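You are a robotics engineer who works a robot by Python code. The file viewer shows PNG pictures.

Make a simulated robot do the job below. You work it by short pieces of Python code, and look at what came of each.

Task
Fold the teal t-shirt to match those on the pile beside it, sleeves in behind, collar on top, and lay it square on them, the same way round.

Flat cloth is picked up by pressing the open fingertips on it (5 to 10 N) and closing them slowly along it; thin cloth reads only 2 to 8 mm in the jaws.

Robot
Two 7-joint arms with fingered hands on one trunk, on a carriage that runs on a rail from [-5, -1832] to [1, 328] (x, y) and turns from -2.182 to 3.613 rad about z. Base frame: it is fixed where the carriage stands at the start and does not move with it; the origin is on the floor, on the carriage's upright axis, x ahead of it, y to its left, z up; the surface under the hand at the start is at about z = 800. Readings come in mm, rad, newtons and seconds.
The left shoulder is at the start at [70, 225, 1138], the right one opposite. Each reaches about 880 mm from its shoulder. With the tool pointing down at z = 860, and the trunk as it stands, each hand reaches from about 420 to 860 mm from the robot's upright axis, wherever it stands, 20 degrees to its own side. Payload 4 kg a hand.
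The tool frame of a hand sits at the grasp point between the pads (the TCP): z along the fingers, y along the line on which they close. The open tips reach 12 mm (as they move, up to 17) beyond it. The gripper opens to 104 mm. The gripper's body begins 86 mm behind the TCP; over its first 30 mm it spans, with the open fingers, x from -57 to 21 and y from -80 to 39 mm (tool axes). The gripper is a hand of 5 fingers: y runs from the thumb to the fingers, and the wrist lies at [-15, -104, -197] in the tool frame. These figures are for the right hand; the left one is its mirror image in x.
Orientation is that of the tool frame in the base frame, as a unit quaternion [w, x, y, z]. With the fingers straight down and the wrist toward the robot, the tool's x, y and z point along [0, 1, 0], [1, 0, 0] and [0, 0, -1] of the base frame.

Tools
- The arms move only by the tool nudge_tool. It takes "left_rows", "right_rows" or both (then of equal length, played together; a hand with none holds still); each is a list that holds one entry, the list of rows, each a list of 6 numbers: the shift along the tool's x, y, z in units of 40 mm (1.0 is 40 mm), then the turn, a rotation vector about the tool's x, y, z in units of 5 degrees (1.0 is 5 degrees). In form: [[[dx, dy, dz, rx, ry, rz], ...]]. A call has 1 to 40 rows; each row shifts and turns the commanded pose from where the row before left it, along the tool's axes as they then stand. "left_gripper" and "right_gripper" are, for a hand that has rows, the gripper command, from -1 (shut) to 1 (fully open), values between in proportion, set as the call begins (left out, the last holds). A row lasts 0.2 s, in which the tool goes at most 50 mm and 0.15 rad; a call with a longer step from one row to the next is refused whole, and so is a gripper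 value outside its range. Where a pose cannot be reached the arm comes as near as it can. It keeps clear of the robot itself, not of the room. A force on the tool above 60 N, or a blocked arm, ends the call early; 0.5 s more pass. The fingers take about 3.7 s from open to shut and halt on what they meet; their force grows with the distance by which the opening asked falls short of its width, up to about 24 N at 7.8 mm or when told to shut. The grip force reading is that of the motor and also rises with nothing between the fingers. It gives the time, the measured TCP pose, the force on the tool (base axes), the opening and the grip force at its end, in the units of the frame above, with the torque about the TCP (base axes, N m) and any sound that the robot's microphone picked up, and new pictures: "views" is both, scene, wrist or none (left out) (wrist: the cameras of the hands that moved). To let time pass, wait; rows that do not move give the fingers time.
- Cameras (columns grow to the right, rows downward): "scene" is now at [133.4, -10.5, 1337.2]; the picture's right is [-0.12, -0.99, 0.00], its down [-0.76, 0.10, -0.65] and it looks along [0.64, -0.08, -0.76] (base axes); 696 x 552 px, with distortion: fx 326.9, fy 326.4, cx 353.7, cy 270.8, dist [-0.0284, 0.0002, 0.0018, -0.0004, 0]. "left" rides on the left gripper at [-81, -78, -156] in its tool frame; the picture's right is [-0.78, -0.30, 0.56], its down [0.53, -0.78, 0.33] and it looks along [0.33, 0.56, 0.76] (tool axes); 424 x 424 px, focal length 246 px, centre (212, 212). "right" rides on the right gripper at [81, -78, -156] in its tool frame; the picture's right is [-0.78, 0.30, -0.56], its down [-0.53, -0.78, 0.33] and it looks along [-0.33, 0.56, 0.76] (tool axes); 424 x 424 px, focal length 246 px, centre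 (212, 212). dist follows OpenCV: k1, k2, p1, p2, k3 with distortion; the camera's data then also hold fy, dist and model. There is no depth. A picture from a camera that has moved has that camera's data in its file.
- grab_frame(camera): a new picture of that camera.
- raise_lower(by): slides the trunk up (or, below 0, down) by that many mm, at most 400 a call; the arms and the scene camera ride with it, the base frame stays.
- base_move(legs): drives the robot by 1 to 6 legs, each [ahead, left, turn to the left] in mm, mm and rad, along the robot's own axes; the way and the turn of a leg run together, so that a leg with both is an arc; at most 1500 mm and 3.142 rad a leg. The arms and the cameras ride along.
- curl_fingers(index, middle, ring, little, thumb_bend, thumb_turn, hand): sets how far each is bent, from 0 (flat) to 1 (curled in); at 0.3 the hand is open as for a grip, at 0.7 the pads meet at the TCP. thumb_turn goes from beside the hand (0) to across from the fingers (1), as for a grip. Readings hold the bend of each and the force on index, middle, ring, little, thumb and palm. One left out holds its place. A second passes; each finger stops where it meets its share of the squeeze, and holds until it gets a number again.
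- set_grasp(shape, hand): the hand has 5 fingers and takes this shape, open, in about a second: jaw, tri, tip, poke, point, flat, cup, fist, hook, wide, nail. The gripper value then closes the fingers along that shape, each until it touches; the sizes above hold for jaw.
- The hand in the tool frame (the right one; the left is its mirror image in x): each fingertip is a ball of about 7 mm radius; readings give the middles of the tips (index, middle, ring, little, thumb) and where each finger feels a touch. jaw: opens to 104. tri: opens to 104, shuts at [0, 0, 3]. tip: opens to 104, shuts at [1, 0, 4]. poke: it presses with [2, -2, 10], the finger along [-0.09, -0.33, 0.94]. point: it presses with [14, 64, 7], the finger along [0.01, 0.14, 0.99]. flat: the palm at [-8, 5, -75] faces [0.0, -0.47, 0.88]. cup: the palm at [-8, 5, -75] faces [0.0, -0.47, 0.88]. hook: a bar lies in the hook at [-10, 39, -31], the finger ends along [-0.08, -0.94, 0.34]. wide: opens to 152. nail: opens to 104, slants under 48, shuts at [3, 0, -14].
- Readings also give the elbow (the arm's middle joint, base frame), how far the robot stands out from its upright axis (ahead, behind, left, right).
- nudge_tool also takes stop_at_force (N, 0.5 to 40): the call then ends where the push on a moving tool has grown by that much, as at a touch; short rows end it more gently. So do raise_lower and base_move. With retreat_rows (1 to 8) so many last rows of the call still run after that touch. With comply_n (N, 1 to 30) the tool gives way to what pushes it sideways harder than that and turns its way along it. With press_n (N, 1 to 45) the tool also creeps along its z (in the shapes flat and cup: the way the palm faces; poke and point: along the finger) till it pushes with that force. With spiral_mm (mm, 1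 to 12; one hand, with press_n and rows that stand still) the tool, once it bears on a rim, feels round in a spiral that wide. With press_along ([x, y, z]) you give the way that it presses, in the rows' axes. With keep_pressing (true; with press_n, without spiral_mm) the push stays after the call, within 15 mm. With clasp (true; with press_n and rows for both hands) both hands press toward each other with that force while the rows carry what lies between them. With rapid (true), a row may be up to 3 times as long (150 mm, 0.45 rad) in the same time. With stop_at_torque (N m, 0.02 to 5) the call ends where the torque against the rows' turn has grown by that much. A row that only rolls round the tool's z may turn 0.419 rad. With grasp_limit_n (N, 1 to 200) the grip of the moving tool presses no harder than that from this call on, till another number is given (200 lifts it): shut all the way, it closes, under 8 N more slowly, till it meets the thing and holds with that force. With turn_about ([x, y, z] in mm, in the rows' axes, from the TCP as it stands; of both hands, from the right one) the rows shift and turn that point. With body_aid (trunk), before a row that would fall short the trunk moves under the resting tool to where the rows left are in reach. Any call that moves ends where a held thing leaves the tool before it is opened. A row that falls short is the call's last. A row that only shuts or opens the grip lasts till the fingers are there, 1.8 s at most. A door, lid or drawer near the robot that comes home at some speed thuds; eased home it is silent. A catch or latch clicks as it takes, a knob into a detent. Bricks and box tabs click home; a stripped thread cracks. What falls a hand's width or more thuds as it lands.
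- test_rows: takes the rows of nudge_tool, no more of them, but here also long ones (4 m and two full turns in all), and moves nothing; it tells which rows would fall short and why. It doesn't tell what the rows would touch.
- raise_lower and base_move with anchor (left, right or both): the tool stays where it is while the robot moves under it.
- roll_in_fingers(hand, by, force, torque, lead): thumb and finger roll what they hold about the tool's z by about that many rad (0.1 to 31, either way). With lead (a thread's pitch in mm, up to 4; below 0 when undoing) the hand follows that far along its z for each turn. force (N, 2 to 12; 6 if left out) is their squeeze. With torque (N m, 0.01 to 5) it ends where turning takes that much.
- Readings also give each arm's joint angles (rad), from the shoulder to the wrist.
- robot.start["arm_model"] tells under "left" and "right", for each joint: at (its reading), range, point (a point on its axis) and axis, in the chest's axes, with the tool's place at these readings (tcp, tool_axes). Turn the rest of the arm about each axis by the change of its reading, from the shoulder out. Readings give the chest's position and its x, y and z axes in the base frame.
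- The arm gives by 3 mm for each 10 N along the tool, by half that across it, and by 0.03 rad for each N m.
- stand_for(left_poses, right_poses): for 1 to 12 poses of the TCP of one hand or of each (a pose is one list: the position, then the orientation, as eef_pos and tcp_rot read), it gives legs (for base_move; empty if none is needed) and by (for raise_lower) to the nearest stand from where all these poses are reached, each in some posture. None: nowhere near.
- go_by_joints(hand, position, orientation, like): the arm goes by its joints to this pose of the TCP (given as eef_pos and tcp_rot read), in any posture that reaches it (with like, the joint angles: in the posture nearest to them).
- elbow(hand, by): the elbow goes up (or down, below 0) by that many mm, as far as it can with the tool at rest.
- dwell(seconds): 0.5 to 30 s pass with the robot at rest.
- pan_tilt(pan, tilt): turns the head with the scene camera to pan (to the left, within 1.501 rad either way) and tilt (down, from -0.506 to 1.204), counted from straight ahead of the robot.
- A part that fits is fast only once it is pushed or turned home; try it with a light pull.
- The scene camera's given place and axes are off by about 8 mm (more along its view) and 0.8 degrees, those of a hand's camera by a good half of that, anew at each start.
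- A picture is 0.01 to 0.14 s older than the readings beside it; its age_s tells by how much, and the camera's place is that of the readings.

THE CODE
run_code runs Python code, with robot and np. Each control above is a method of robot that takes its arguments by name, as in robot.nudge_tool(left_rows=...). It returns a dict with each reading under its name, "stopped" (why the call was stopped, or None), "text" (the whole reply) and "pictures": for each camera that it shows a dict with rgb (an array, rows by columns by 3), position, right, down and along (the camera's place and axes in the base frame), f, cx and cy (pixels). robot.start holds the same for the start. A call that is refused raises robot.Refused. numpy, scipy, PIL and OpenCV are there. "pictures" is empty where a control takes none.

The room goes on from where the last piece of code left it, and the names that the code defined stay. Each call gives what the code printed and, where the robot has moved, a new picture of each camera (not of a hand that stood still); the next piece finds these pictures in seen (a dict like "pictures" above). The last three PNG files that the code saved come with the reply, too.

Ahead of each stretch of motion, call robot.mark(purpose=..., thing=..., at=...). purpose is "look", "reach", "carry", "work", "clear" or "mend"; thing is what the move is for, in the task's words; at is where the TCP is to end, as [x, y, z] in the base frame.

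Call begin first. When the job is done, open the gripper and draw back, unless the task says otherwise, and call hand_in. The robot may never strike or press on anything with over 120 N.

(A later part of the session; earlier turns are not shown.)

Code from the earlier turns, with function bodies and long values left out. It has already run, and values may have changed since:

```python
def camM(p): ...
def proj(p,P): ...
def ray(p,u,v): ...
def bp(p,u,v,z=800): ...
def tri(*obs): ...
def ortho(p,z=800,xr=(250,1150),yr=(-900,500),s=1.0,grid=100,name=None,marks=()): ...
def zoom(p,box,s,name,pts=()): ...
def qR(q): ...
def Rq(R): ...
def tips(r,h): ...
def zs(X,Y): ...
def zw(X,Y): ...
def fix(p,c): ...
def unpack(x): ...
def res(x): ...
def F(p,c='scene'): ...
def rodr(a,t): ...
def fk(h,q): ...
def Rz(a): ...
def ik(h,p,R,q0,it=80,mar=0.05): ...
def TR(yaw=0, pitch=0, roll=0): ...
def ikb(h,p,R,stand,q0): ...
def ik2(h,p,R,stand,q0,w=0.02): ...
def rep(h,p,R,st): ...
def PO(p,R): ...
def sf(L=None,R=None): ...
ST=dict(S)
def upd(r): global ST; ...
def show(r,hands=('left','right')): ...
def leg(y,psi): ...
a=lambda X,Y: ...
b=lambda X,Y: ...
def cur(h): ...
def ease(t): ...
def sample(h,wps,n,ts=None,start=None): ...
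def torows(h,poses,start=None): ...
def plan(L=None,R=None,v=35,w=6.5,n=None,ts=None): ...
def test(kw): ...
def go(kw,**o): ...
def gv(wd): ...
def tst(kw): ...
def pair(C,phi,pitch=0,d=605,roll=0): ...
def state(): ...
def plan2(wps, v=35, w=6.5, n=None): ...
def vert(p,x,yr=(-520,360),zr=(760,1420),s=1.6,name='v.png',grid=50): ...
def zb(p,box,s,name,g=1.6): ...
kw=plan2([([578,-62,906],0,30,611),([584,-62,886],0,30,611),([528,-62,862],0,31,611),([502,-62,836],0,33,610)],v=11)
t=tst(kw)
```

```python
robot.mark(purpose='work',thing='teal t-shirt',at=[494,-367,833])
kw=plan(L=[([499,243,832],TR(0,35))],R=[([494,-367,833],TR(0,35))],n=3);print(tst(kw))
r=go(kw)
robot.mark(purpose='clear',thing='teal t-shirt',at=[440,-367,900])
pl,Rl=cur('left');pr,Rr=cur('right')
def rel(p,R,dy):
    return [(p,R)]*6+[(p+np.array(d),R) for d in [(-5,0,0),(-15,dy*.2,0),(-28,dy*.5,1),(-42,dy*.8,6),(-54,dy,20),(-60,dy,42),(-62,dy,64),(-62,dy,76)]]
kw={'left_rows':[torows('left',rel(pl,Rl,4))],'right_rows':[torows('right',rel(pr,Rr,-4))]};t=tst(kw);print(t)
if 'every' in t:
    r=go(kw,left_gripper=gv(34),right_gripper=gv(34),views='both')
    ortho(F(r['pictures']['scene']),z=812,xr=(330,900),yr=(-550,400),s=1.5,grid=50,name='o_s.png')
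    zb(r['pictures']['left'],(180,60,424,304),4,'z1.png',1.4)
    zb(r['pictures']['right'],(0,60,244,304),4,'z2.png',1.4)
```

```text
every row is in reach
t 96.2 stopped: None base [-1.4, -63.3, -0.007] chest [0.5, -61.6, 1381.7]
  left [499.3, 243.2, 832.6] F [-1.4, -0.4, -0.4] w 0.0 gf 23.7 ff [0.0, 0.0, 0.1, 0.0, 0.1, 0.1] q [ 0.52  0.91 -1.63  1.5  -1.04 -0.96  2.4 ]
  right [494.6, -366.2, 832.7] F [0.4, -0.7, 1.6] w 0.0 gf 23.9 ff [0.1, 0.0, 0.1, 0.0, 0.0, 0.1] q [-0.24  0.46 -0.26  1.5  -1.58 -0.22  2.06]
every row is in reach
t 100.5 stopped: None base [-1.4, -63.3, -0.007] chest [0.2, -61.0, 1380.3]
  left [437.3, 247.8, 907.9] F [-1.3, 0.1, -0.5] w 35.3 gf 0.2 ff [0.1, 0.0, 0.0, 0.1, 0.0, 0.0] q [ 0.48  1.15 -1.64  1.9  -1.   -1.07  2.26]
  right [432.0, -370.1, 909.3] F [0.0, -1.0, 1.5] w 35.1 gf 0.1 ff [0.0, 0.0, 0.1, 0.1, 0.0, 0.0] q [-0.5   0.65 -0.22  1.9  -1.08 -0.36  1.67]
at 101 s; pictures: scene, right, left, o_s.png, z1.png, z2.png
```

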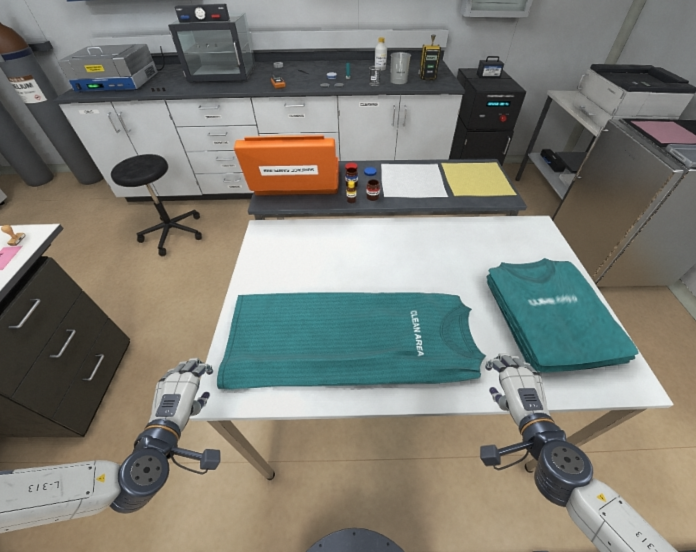

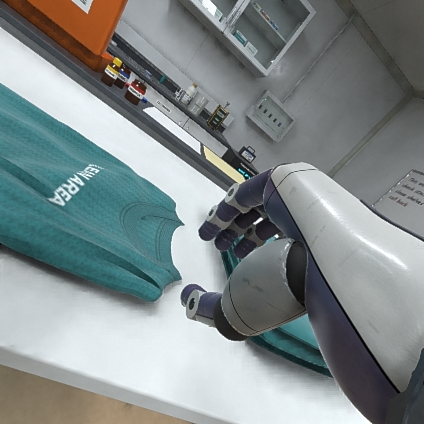

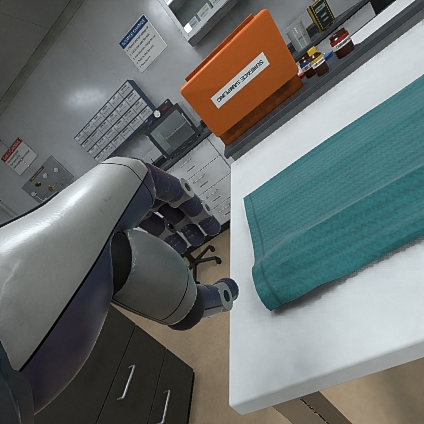

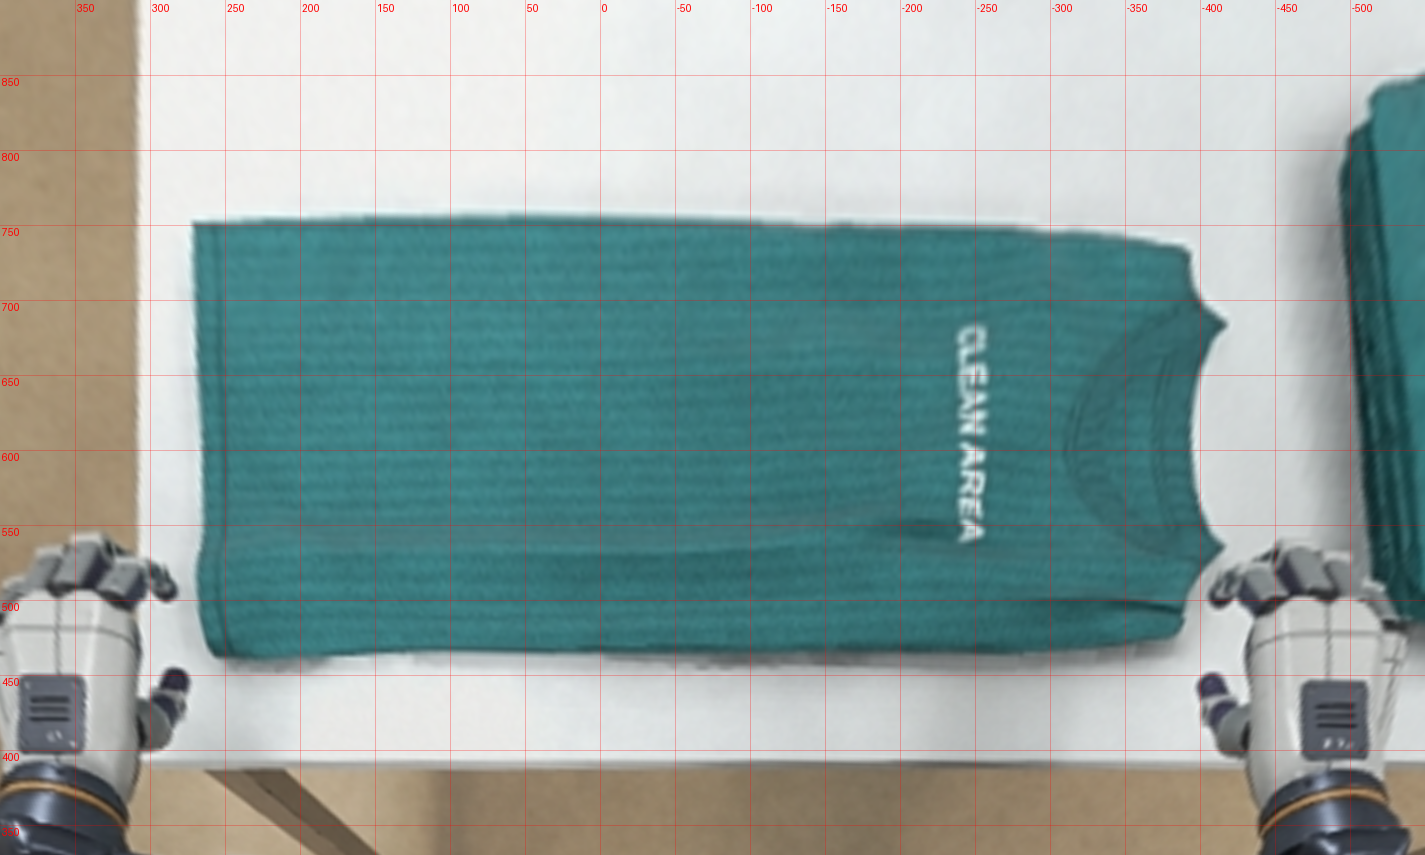

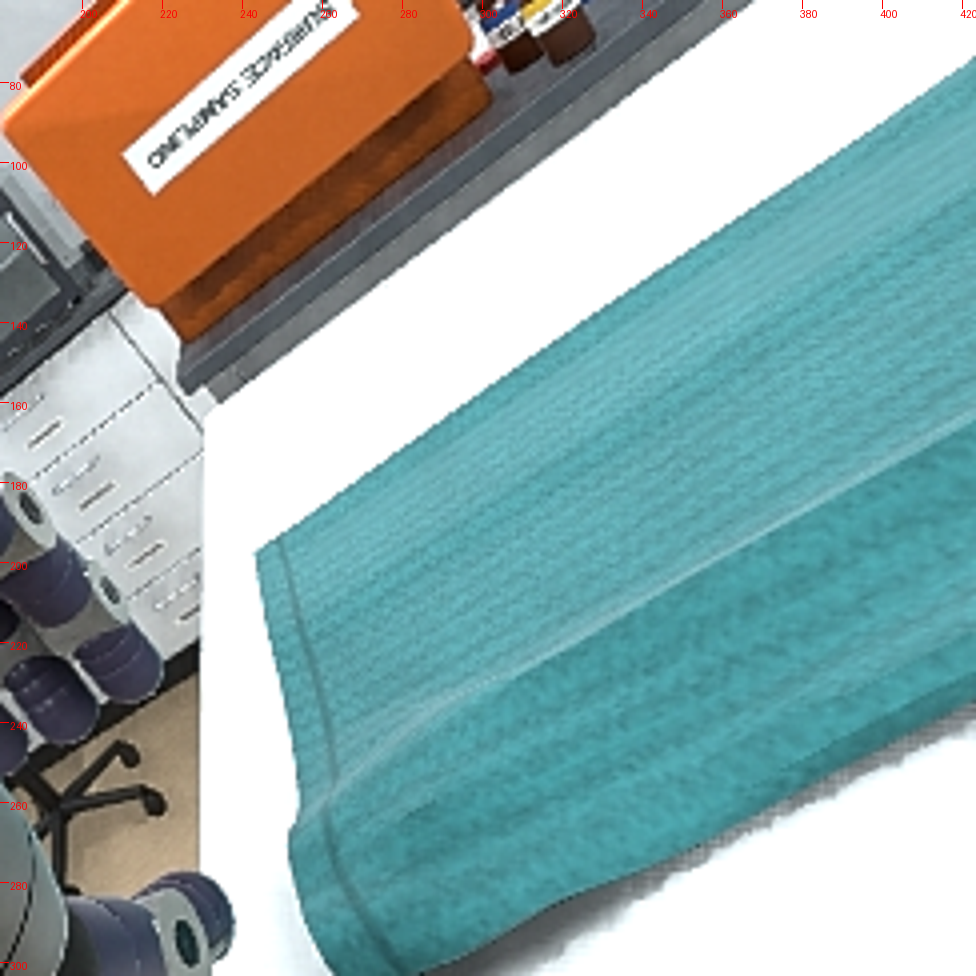

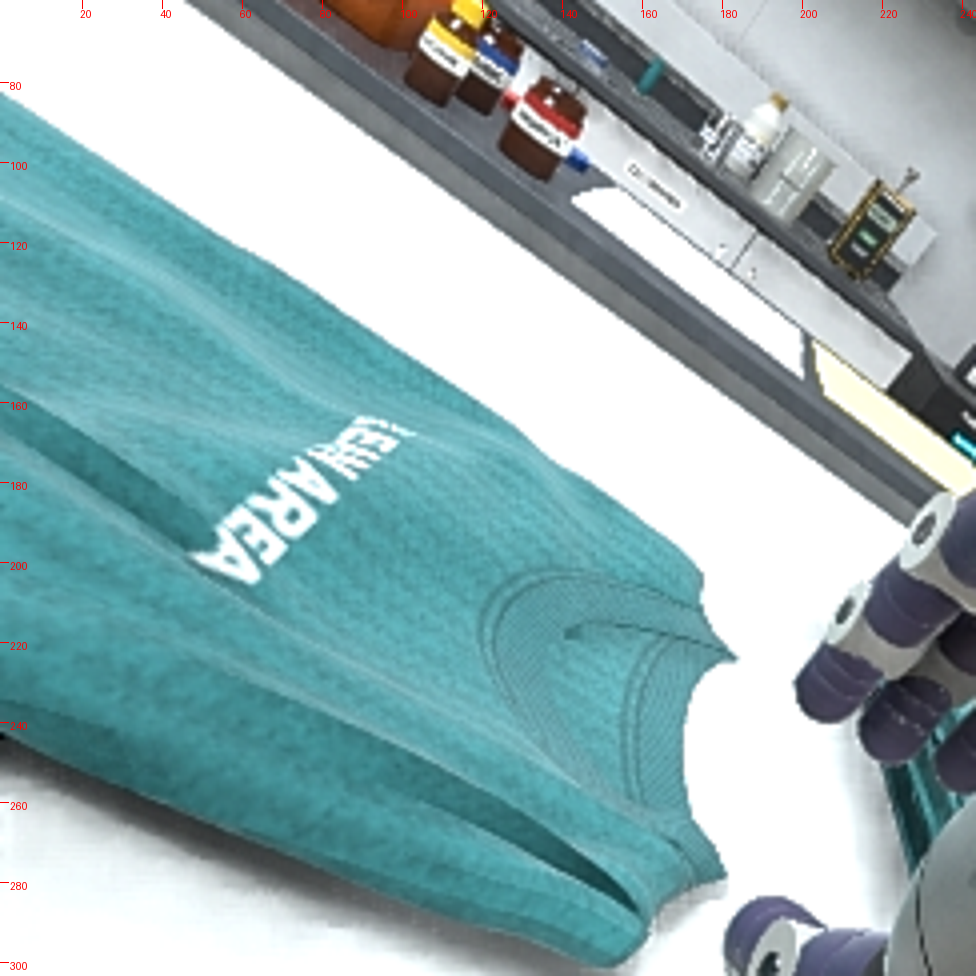

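```python
PK=dict(seen)
def toCur(p,R,stand):
    y,psi,zc_=stand;B=Rz(np.radians(psi));pl=B.T@(np.array(p,float)-np.array([0,y,zc_]));Rl=B.T@R
    A=np.array(ST['chest axes']).T;o=np.array(ST['chest position'])
    return A@pl+o,A@Rl
YF=-64
RLp,RRp=TR(-92,0.3,0),TR(-82,0.3,0)
for stx in [(100,-32,1100),(100,-32,1180),(130,-34,1100),(130,-34,1160),(100,-28,1140),(140,-30,1120)]:
    Lw=[toCur([727,YF,z],RLp,stx) for z in (880,805)];Rw=[toCur([492,YF,z],RRp,stx) for z in (880,805)]
    kw=plan(L=Lw,R=Rw,v=45,w=8)
    print(stx,len(kw['left_rows'][0]),tst(kw)[:260])
    print('   ',rep('left',[727,YF,808],RLp,stx),'\n   ',rep('right',[492,YF,808],RRp,stx))
```

```text
(100, -32, 1100) 28 every row is in reach
    L e0/0.00 q[ 1.2  0.6 -1.   0.9  1.6 -1.2 -0.9] sw613 el[503. 251. 998.] wr_r748 
    R e0/0.00 q[ 1.6 -0.3 -1.9  1.3  1.2 -1.8  2.4] sw556 el[ 272. -204. 1091.] wr_r467
(100, -32, 1180) 26 every row is in reach
    L e0/0.00 q[ 1.1  0.5 -0.9  0.7  1.5 -1.1 -1.1] sw631 el[ 488.  228. 1040.] wr_r748 
    R e0/0.00 q[ 1.3 -0.3 -1.8  1.2  0.9 -1.8  2.3] sw576 el[ 259. -197. 1081.] wr_r467
(130, -34, 1100) 28 right hand would fall short: row 12, 13, 14, 15, 16, 17, 18, 19, 20, 21 (row 12: the arm would meet the robot's body; short by 9.0 mm and 0.017 rad; another posture of the arm reaches the last pose; with body_aid the robot looks for a place from which the rows
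    L e0/0.00 q[ 1.2  0.6 -1.1  0.9  1.7 -1.1 -0.9] sw617 el[ 512.  260. 1009.] wr_r751 
    R e0/0.00 q[ 1.6 -0.2 -1.9  1.3  1.2 -1.8  2.4] sw555 el[ 258. -194. 1090.] wr_r472
(130, -34, 1160) 26 every row is in reach
    L e0/0.00 q[ 1.1  0.5 -1.1  0.7  1.6 -1.1 -1. ] sw629 el[ 501.  245. 1041.] wr_r751 
    R e0/0.00 q[ 1.3 -0.2 -1.8  1.2  1.  -1.8  2.3] sw569 el[ 251. -189. 1084.] wr_r472
(100, -28, 1140) 26 every row is in reach
    L e0/0.00 q[ 1.2  0.4 -0.9  0.7  1.5 -1.2 -1.1] sw635 el[ 484.  226. 1021.] wr_r748 
    R e0/0.00 q[ 1.5 -0.2 -1.9  1.3  1.1 -1.8  2.5] sw551 el[ 285. -211. 1101.] wr_r467
(140, -30, 1120) 26 every row is in reach
    L e0/0.00 q[ 1.2  0.4 -0.9  0.6  1.5 -1.2 -1. ] sw639 el[ 490.  235. 1014.] wr_r752 
    R e0/0.00 q[ 1.5 -0.1 -1.9  1.3  1.2 -1.7  2.4] sw543 el[ 270. -199. 1103.] wr_r474
at 101 s; pictures: scene
```

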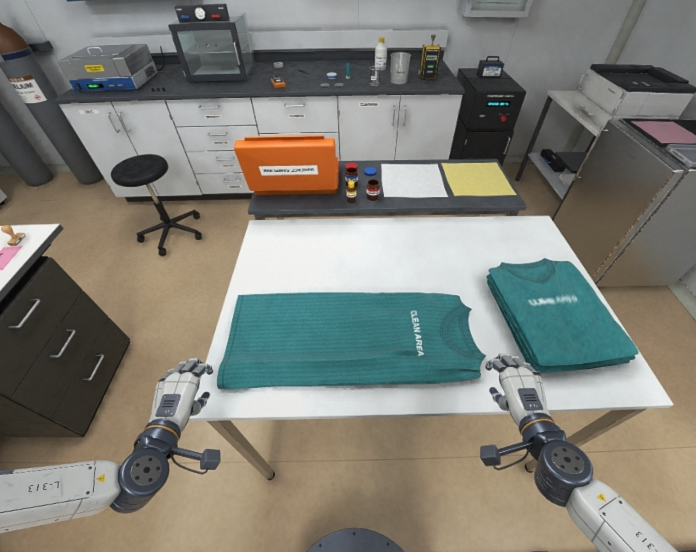

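```python
stB=(110,-31,1160)
Lw=[toCur([727,YF,z],RLp,stB) for z in (885,805)];Rw=[toCur([492,YF,z],RRp,stB) for z in (885,805)]
print(tst(plan(L=Lw,R=Rw,v=45,w=8)))
kw=plan(L=Lw[:1],R=Rw[:1],v=35,w=6.5);t=tst(kw);print(len(kw['left_rows'][0]),t,Lw[0][0],Rw[0][0])
if 'every' in t:
    robot.mark(purpose='reach',thing='teal t-shirt, middle of both edges',at=[492,YF,885])
    r=go(kw,left_gripper=gv(72),right_gripper=gv(72))
    r=upd(robot.base_move(legs=[leg(110,-31)]));show(r)
    r=upd(robot.raise_lower(by=1160-r['chest position'][2]));show(r)
    print(r['left_elbow'],r['right_elbow'])
```

```text
right hand would fall short: row 12, 13, 14, 15, 16, 17, 18, 19 (row 12: the arm would meet the robot's body; short by 13.0 mm and 0.035 rad; another posture of the arm reaches the last pose; with body_aid the robot looks for a place from which the rows are in reach)
18 every row is in reach [ 714.194  160.382 1105.255] [ 512.106   40.435 1105.279]
t 107.0 stopped: None base [-1.4, -63.3, -0.007] chest [0.1, -61.3, 1381.8]
  left [713.6, 160.3, 1105.5] F [-0.2, -0.1, 0.2] w 72.1 gf 0.0 ff [0.1, 0.0, 0.0, 0.0, 0.0, 0.0] q [ 1.72  0.48 -2.34  0.85 -0.3   0.84  1.9 ]
  right [513.7, 40.9, 1103.7] F [0.0, -0.2, 0.5] w 71.5 gf 0.0 ff [0.0, 0.1, 0.0, 0.0, 0.1, 0.0] q [ 1.4  -0.2  -1.62  1.3   0.94 -1.98  2.31]
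t 109.0 stopped: None base [2.6, 110.8, -0.533] chest [1.2, 110.1, 1381.7]
  left [728.8, -58.4, 1105.3] F [0.0, -0.9, 0.6] w 72.1 gf 0.0 ff [0.1, 0.0, 0.1, 0.1, 0.0, 0.0] q [ 1.73  0.48 -2.34  0.85 -0.3   0.84  1.9 ]
  right [495.8, -61.1, 1103.0] F [0.0, -0.2, 0.7] w 71.5 gf 0.0 ff [0.1, 0.1, 0.0, 0.0, 0.0, 0.1] q [ 1.39 -0.2  -1.62  1.3   0.94 -1.98  2.31]
t 112.5 stopped: None base [2.7, 111.3, -0.534] chest [0.2, 111.9, 1161.5]
  left [728.1, -57.3, 885.0] F [-0.3, -0.4, 0.2] w 72.1 gf 0.1 ff [0.1, 0.0, 0.0, 0.1, 0.0, 0.1] q [ 1.72  0.48 -2.34  0.85 -0.3   0.84  1.9 ]
  right [495.3, -59.9, 882.8] F [-0.1, -0.2, 0.3] w 71.5 gf 0.1 ff [0.1, 0.0, 0.1, 0.1, 0.0, 0.0] q [ 1.39 -0.2  -1.62  1.3   0.94 -1.98  2.31]
[513.0, 236.0, 1195.0] [269.0, -208.0, 1102.0]
at 112 s; pictures: scene, right, left
```

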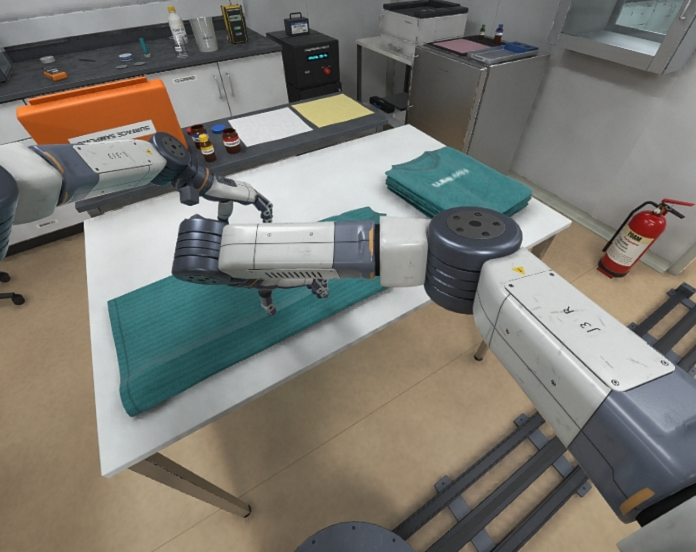

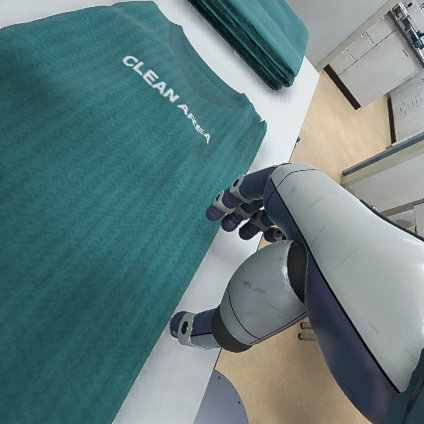

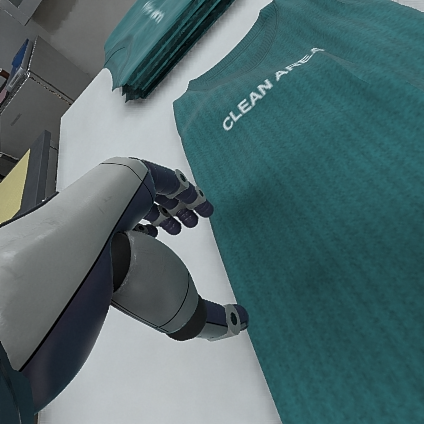

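```python
PM=dict(seen)
mk=list(tips(ST,'left'))+list(tips(ST,'right'))
ortho(F(PM['left'],'left'),z=811,xr=(420,820),yr=(-450,150),s=2,grid=50,name='o_l.png',marks=mk)
ortho(F(PM['right'],'right'),z=811,xr=(420,820),yr=(-450,150),s=2,grid=50,name='o_r.png',marks=mk)
def longrows(Lw,Rw): return {'left_rows':[torows('left',[(np.array(p,float),R) for p,R in Lw])],'right_rows':[torows('right',[(np.array(p,float),R) for p,R in Rw])]}
def pr2(C,phi,pitch,d=235,toeL=-2,toeR=8):
    (a,_),(b,_)=pair(C,phi,pitch,d); return (a,TR(phi,pitch)@rodr([0,0,1],-np.radians(toeL))),(b,TR(phi,pitch)@rodr([0,0,1],-np.radians(toeR)))
stC=(-700,4.5,1380)
seq=[(pr2([610,YF,808],-90,0),(111,-30.6,1161)),(pr2([610,YF,1030],-90,0),(111,-30.6,1380)),(pr2([600,-110,1120],-70,5),(111,-30.6,1380)),(pr2([590,-238,1215],-30.6,15),(111,-30.6,1380)),
 (pr2([835,-635,1190],4.5,25),stC),(pr2([680,-646,1030],4.5,25),stC),(pr2([515,-660,875],4.5,33),stC),(pr2([440,-665,940],4.5,33),stC)]
Lw=[toCur(*s[0][0],s[1]) for s in seq];Rw=[toCur(*s[0][1],s[1]) for s in seq]
print(tst(longrows(Lw,Rw)))
```

```text
left hand would fall short: row 4, 5, 6, 7, 8 (row 4: joint 5, 7 at its end (1 is at the shoulder); short by 53.0 mm and 0.297 rad; another posture of the arm reaches the last pose; with body_aid the robot looks for a place from which the rows are in reach)
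at 112 s; pictures: scene, o_l.png, o_r.png
```

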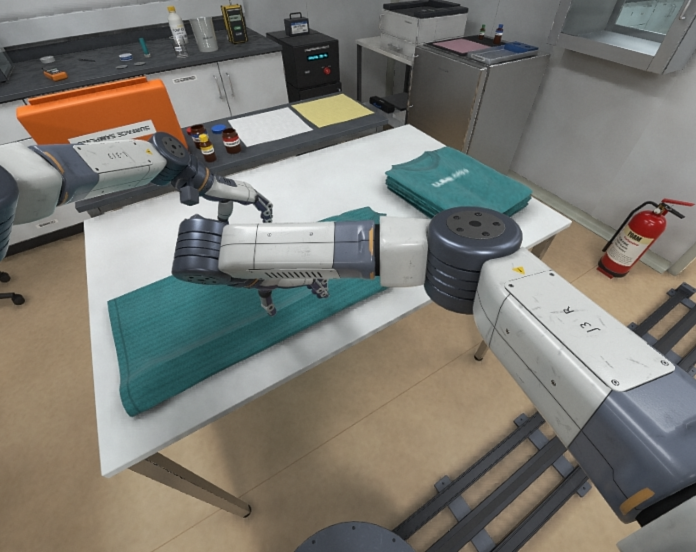

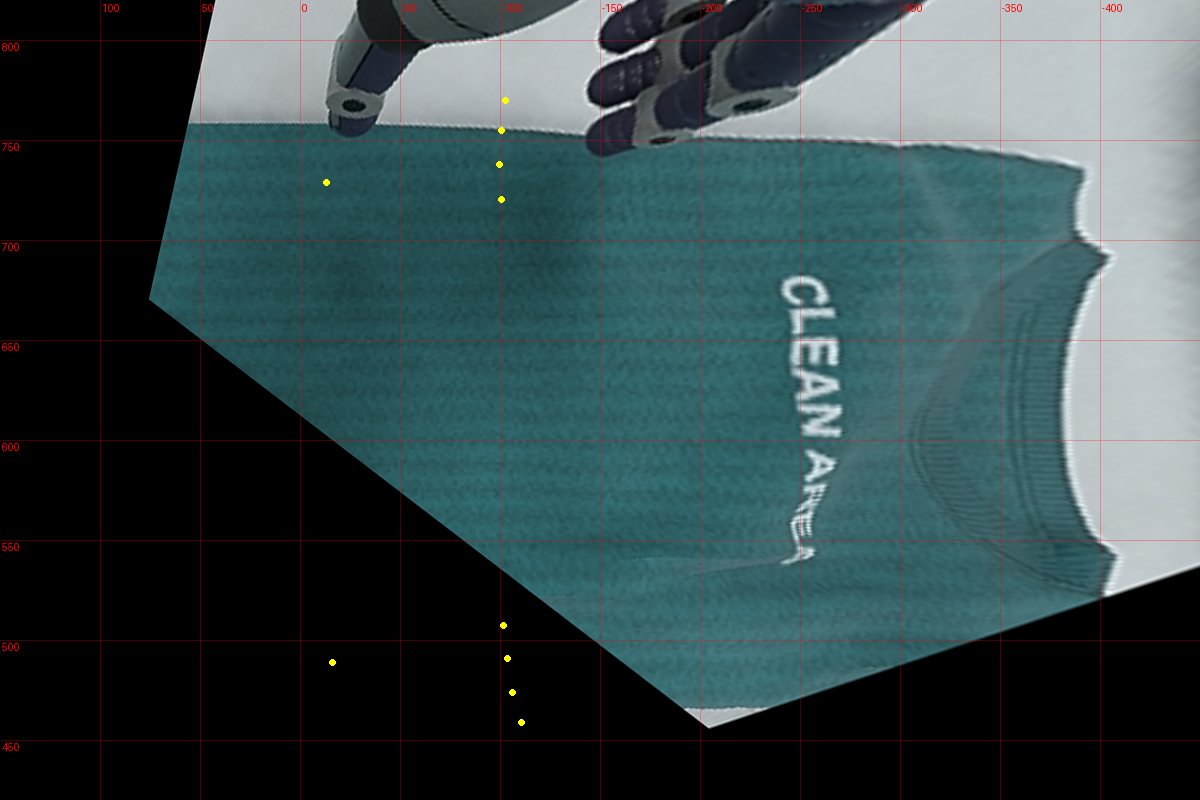

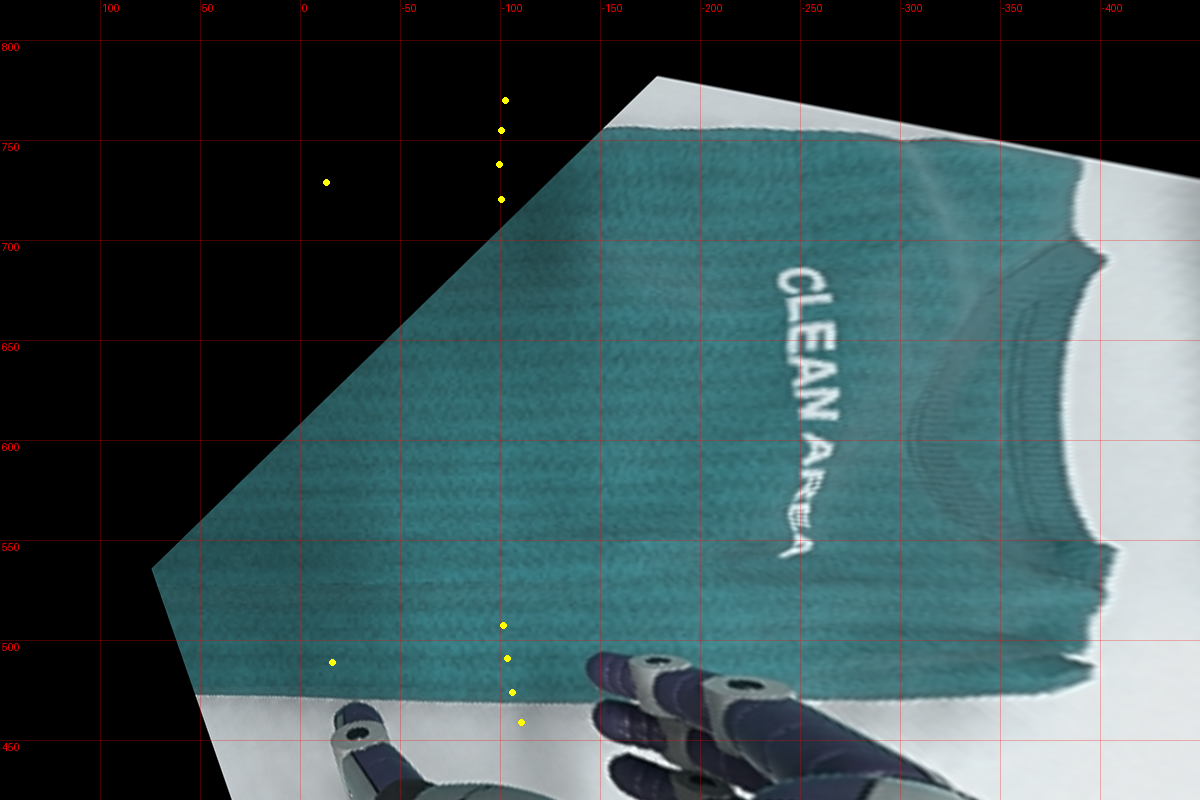

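```python
stNow=(111.5,-30.6,1161.5)
qa=np.array(ST['left_joint angles'])
HP=np.array([[-6,45,11],[11,45,11],[43,45,-5],[0,-45,11],[-81,-78,-156],[-105,-78,-156],[-81,-100,-156],[57,-80,-100],[57,39,-100],[-21,-80,-100],[-21,39,-100],[15,-104,-197]],float)
pr_,Rr_=cur('right');RP=pr_+(HP*np.array([-1,1,1]))@Rr_.T
for zt in (885,940):
    qb,e,er,ps=ik2('left',[728,YF,zt],RLp,stNow,np.array([1.1,.5,-1,.75,1.55,-1.1,-1.0]));print(zt,qb,e)
    B=Rz(np.radians(stNow[1]));o=np.array([0,stNow[0],stNow[2]])
    for t in np.linspace(0,1,9):
        p,R,ps,_=fk('left',qa+(qb-qa)*t);W=(p+HP@R.T)@B.T+o
        print('  ',round(t,2),(B@p+o).round(),'low',W[:,2].min().round(),'to right hand',np.linalg.norm(W[:,None]-RP[None],axis=2).min().round(),'elbow',(B@ps[3]+o).round())
```

```text
885 [ 1.222  0.494 -0.986  0.823  1.573 -1.228 -0.924] 0.0013569930715765007
   0.0 [728. -57. 885.] low 874.0 to right hand 38.0 elbow [ 512.  236. 1195.]
   0.12 [ 761. -135.  927.] low 902.0 to right hand 64.0 elbow [ 513.  234. 1178.]
   0.25 [ 807. -169.  972.] low 940.0 to right hand 103.0 elbow [ 513.  233. 1162.]
   0.38 [ 853. -161.  994.] low 961.0 to right hand 132.0 elbow [ 513.  233. 1146.]
   0.5 [ 881. -130.  984.] low 953.0 to right hand 146.0 elbow [ 512.  234. 1129.]
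   0.62 [880. -95. 950.] low 925.0 to right hand 140.0 elbow [ 510.  236. 1114.]
   0.75 [847. -72. 910.] low 894.0 to right hand 115.0 elbow [ 508.  238. 1098.]
   0.88 [791. -64. 884.] low 871.0 to right hand 81.0 elbow [ 505.  242. 1082.]
   1.0 [728. -64. 885.] low 874.0 to right hand 41.0 elbow [ 501.  247. 1067.]
940 [ 1.322  0.523 -1.044  0.863  1.626 -1.279 -0.858] 0.0013521170416219014
   0.0 [728. -57. 885.] low 874.0 to right hand 38.0 elbow [ 512.  236. 1195.]
   0.12 [ 764. -134.  934.] low 909.0 to right hand 64.0 elbow [ 513.  236. 1182.]
   0.25 [ 812. -166.  985.] low 953.0 to right hand 102.0 elbow [ 514.  236. 1169.]
   0.38 [ 858. -156. 1014.] low 980.0 to right hand 131.0 elbow [ 514.  237. 1157.]
   0.5 [ 886. -125. 1010.] low 978.0 to right hand 145.0 elbow [ 514.  238. 1144.]
   0.62 [883. -92. 982.] low 956.0 to right hand 139.0 elbow [ 513.  241. 1132.]
   0.75 [849. -71. 949.] low 932.0 to right hand 115.0 elbow [ 512.  244. 1120.]
   0.88 [792. -65. 931.] low 919.0 to right hand 87.0 elbow [ 511.  248. 1108.]
   1.0 [728. -64. 940.] low 929.0 to right hand 71.0 elbow [ 509.  252. 1097.]
at 112 s; pictures: none, as the robot has not moved
```

```python
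robot.mark(purpose='reach',thing='teal t-shirt, middle of the far edge',at=[730,YF,883])
qb,e,er,ps=ik2('left',[731,YF,883],RLp,stNow,np.array([1.1,.5,-1,.75,1.55,-1.1,-1.0]))
r=upd(robot.go_by_joints(hand='left',position=[731,YF,883],orientation=Rq(RLp),like=[float(v) for v in qb]));show(r)
Lw=[toCur(*s[0][0],s[1]) for s in seq];Rw=[toCur(*s[0][1],s[1]) for s in seq]
print(tst(longrows(Lw,Rw)))
print(tst(plan(L=[([731,YF,804],RLp)],R=[([494,YF,804],RRp)],v=10)))
```

```text
t 117.2 stopped: None base [2.7, 111.3, -0.534] chest [0.6, 111.9, 1160.4]
  left [730.7, -63.4, 883.0] F [0.1, -0.2, 0.2] w 72.1 gf 0.1 ff [0.0, 0.0, 0.0, 0.0, 0.0, 0.0] q [ 1.22  0.49 -0.98  0.81  1.57 -1.23 -0.93]
  right [495.6, -59.8, 882.0] F [-0.1, -0.2, 0.4] w 71.5 gf 0.0 ff [0.1, 0.1, 0.0, 0.1, 0.0, 0.1] q [ 1.39 -0.2  -1.62  1.3   0.94 -1.98  2.31]
every row is in reach
every row is in reach
at 117 s; pictures: scene, left
```

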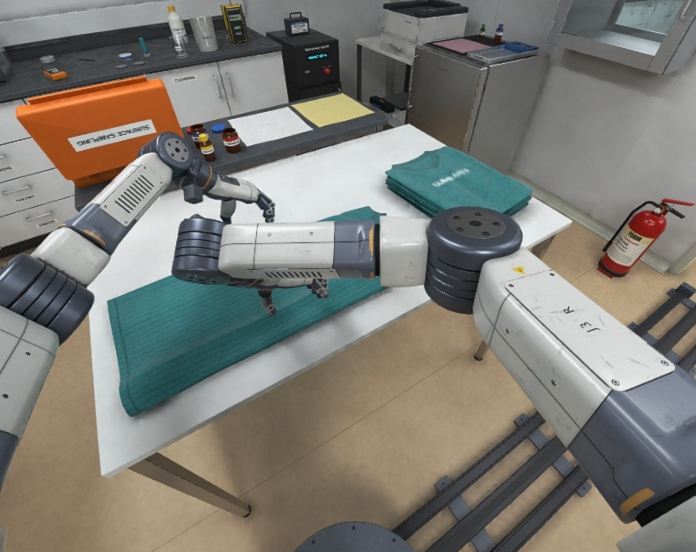

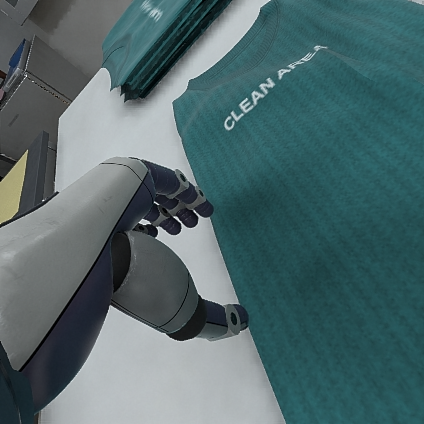

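```python
robot.mark(purpose='reach',thing='teal t-shirt, middle of both edges',at=[495,YF,818])
kw=plan(L=[([730,YF,836],RLp)],R=[([496,YF,836],RRp)],n=4)
r=go(kw)
zs_=(831,827,823,820,817,814,811,808)
kw={'left_rows':[torows('left',[(np.array([730,YF,z],float),RLp) for z in zs_])],'right_rows':[torows('right',[(np.array([496,YF,z],float),RRp) for z in zs_])]}
r=go(kw,stop_at_force=3)
robot.mark(purpose='work',thing='teal t-shirt',at=[495,YF,816])
Z=lambda n:[[[0,0,0,0,0,0]]*n]
r=go({'left_rows':Z(4),'right_rows':Z(4)},press_n=7,views='both')
for h in('left','right'):
    tq=np.array(r[h+'_wrist_torque']);Fz=r[h+'_force'][2]
    print(h,'centre of push (x,y)',-tq[1]/Fz*1000,tq[0]/Fz*1000,tips(r,h).round(1))
```

```text
t 118.5 stopped: None base [2.7, 111.3, -0.534] chest [0.5, 111.6, 1160.4]
  left [730.2, -64.7, 836.1] F [0.1, -0.5, 0.4] w 72.1 gf 0.0 ff [0.0, 0.0, 0.0, 0.0, 0.1, 0.0] q [ 1.16  0.45 -0.96  0.73  1.57 -1.17 -1.01]
  right [495.6, -64.2, 835.7] F [-0.2, -0.5, 0.6] w 71.5 gf 0.0 ff [0.0, 0.0, 0.1, 0.0, 0.0, 0.1] q [ 1.31 -0.2  -1.67  1.25  0.88 -1.92  2.32]
t 120.6 stopped: stopped in row 8 (right hand): the force on the tool changed by as much as was asked; the commanded pose now lies on the row's line, as far along as the tool got base [2.7, 111.3, -0.534] chest [-0.0, 112.0, 1160.4]
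  left [729.7, -64.3, 816.3] F [0.1, -0.2, 1.3] w 72.2 gf 0.1 ff [0.0, 0.1, 0.0, 0.0, 0.1, 0.0] q [ 1.14  0.43 -0.96  0.68  1.56 -1.16 -1.06]
  right [496.0, -63.9, 815.8] F [-0.7, 0.0, 2.2] w 71.5 gf 0.0 ff [0.0, 0.0, 0.0, 0.1, 0.1, 0.1] q [ 1.29 -0.21 -1.7   1.22  0.87 -1.88  2.32]
t 121.9 stopped: None base [2.7, 111.3, -0.534] chest [-0.8, 112.2, 1160.5]
  left [729.8, -64.6, 815.0] F [0.9, 0.4, 6.0] w 71.7 gf 0.0 ff [0.0, 0.0, 0.0, 0.0, 0.0, 0.0] q [ 1.14  0.43 -0.96  0.68  1.56 -1.15 -1.07]
  right [496.1, -63.9, 814.8] F [-0.2, -0.9, 6.6] w 75.2 gf 4.2 ff [0.0, 0.2, 0.0, 0.1, 0.0, 0.0] q [ 1.29 -0.21 -1.7   1.22  0.87 -1.87  2.32]
left centre of push (x,y) 1.6666666666666667 1.6666666666666667 [[ 721.4 -107.7  811.3]
 [ 739.1 -107.1  811.3]
 [ 755.8 -108.6  815.2]
 [ 770.7 -110.4  828.8]
 [ 731.1  -20.5  812.2]]
right centre of push (x,y) 1.5151515151515154 18.18181818181818 [[ 507.9 -106.   811.5]
 [ 491.6 -108.   812.1]
 [ 474.1 -110.   813.8]
 [ 459.4 -114.4  827.5]
 [ 490.   -20.7  810.6]]
at 123 s; pictures: scene, right, left
```

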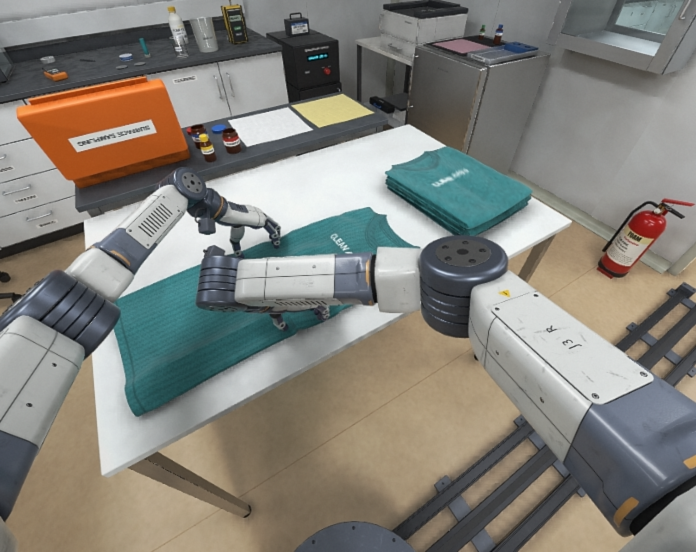

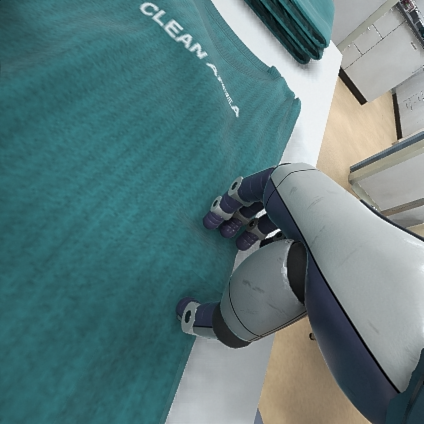

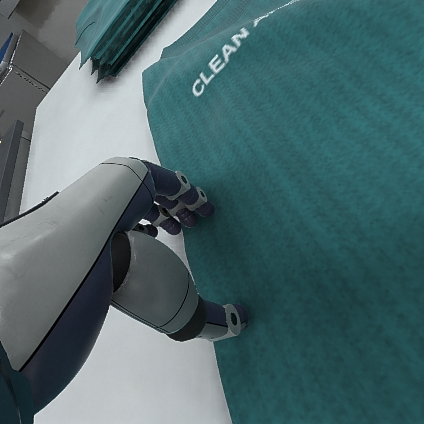

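```python
r=go({'left_rows':Z(15),'right_rows':Z(15)},left_gripper=-1,right_gripper=-1,press_n=7,views='both')
print(r['left_fingertips'],r['right_fingertips'])
zb(r['pictures']['left'],(100,120,400,420),3,'z1.png',1.5)
zb(r['pictures']['right'],(24,120,324,420),3,'z2.png',1.5)
zb(r['pictures']['scene'],(200,270,380,370),6,'z3.png',1.4)
```

```text
t 129.7 stopped: None base [2.7, 111.3, -0.534] chest [-1.2, 112.4, 1160.4]
  left [729.8, -64.1, 814.7] F [-0.6, 0.8, 6.2] w 1.5 gf 24.5 ff [0.0, 0.1, 0.0, 0.0, 0.0, 0.1] q [ 1.14  0.42 -0.96  0.67  1.56 -1.15 -1.07]
  right [495.1, -63.9, 815.7] F [-0.6, -0.6, 6.6] w 6.9 gf 23.8 ff [0.1, 0.1, 0.0, 0.1, 0.0, 0.0] q [ 1.29 -0.2  -1.7   1.22  0.86 -1.88  2.32]
[[-5.5, -1.0, 3.1], [8.4, -0.3, 2.9], [26.9, 0.1, 0.7], [42.1, 40.1, -12.0], [-0.3, -21.0, 3.4]] [[5.6, 13.1, 4.4], [-11.9, 10.3, 4.1], [-27.8, 3.9, 0.6], [-42.1, 5.8, -12.5], [2.8, -4.5, 0.3]]
at 130 s; pictures: scene, right, left, z1.png, z2.png, z3.png
```

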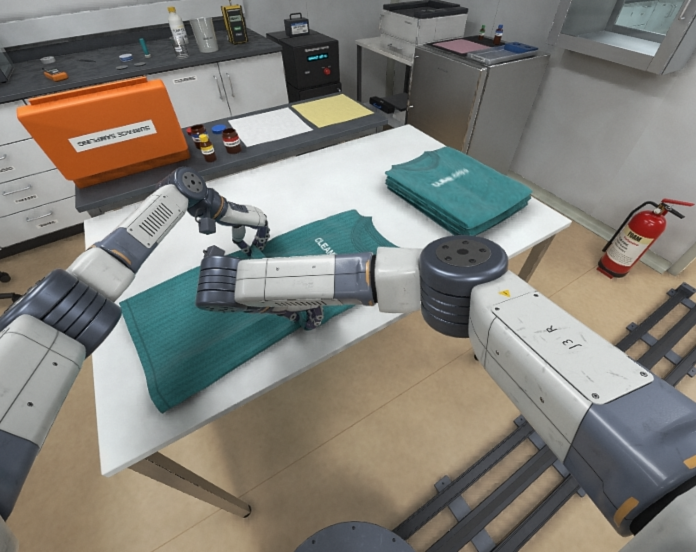

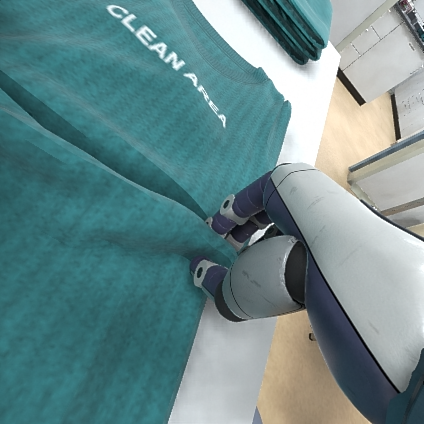

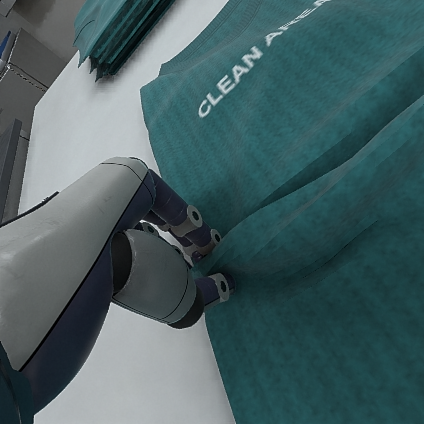

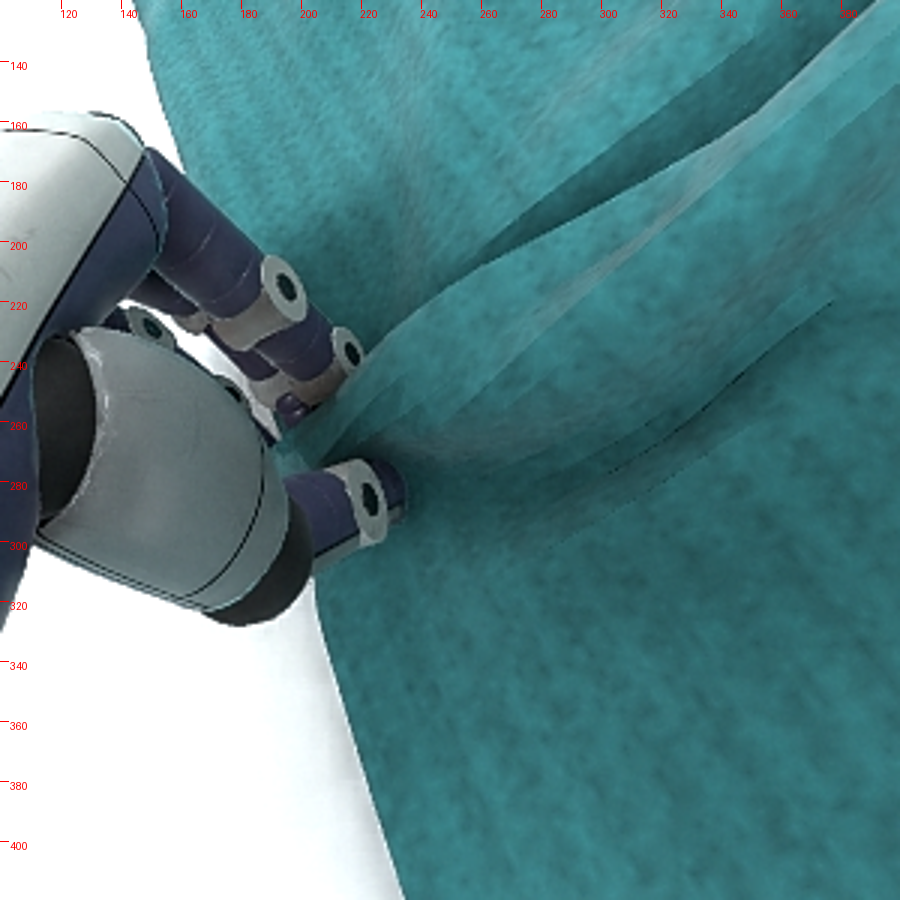

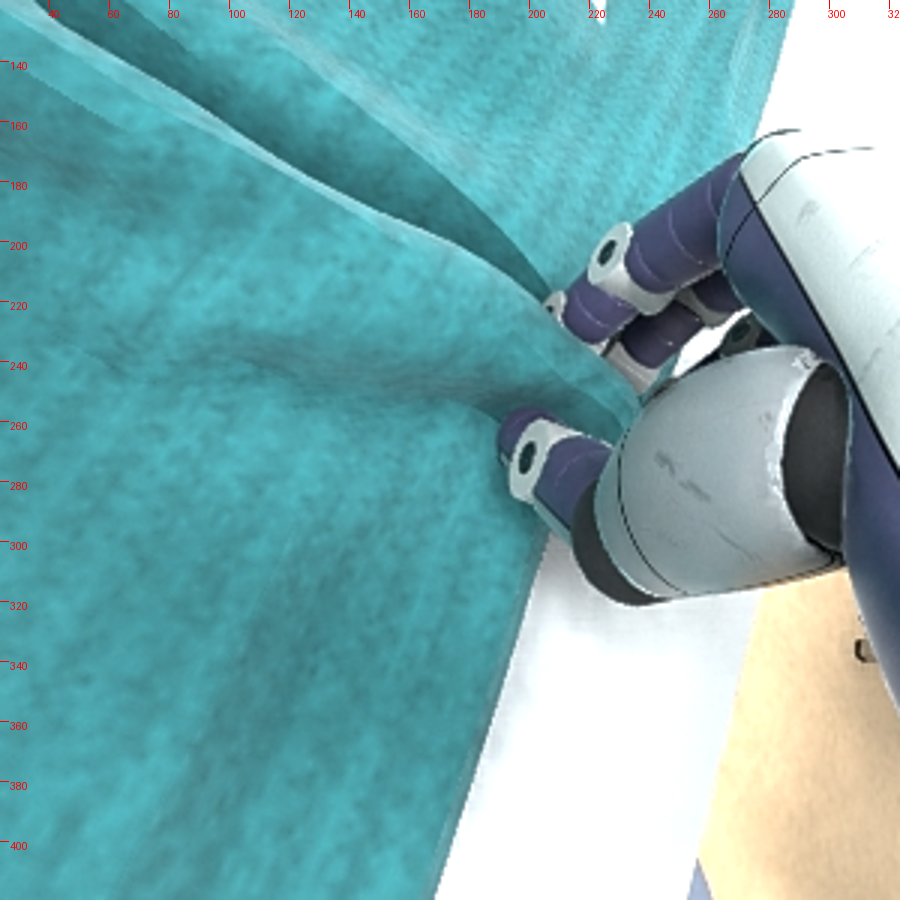

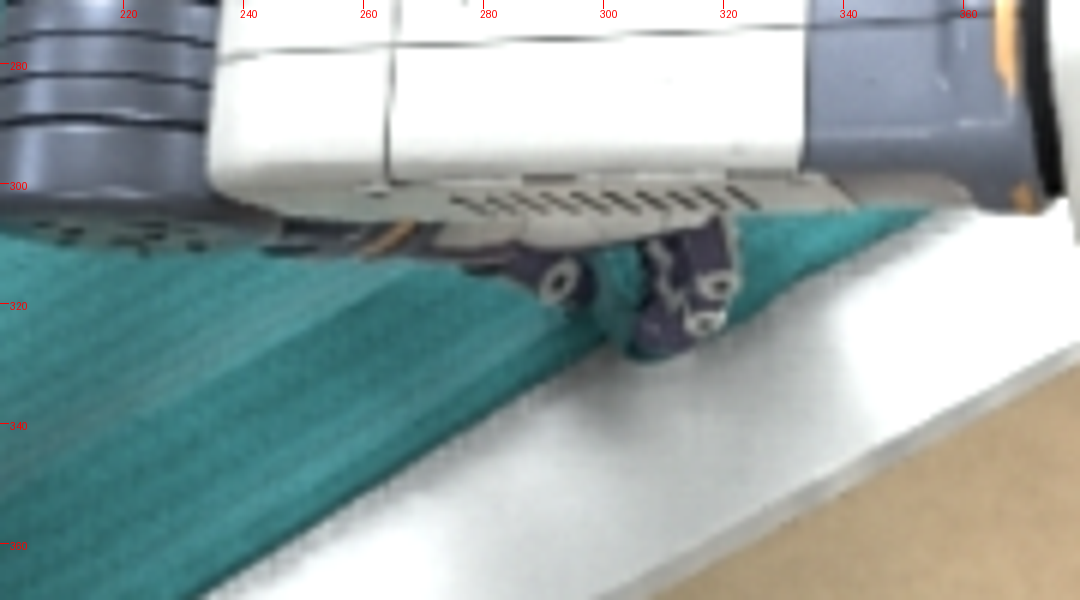

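```python
robot.mark(purpose='work',thing='teal t-shirt',at=[495,YF,1045])
r=upd(robot.raise_lower(by=230));show(r)
print(r['left_fingertips'],r['right_fingertips'])
```

```text
t 133.4 stopped: None base [2.7, 111.3, -0.534] chest [1.2, 111.6, 1389.5]
  left [730.7, -64.9, 1039.2] F [0.0, -0.8, 0.0] w 1.3 gf 23.9 ff [0.0, 0.0, 0.0, 0.1, 0.1, 0.0] q [ 1.14  0.42 -0.96  0.67  1.56 -1.15 -1.07]
  right [496.7, -64.6, 1041.8] F [0.0, -0.1, -0.2] w 2.0 gf 24.3 ff [0.0, 0.0, 0.0, 0.1, 0.1, 0.1] q [ 1.28 -0.2  -1.7   1.22  0.86 -1.87  2.32]
[[-6.2, 0.3, 2.9], [9.1, -1.6, 4.2], [26.9, 0.1, 0.7], [42.1, 40.1, -12.0], [-0.3, -21.0, 3.4]] [[14.1, 11.0, 4.7], [-11.0, 9.5, 6.4], [-28.0, 2.4, 1.3], [-43.4, 3.4, -11.8], [8.1, -6.1, 1.1]]
at 134 s; pictures: scene, right, left
```

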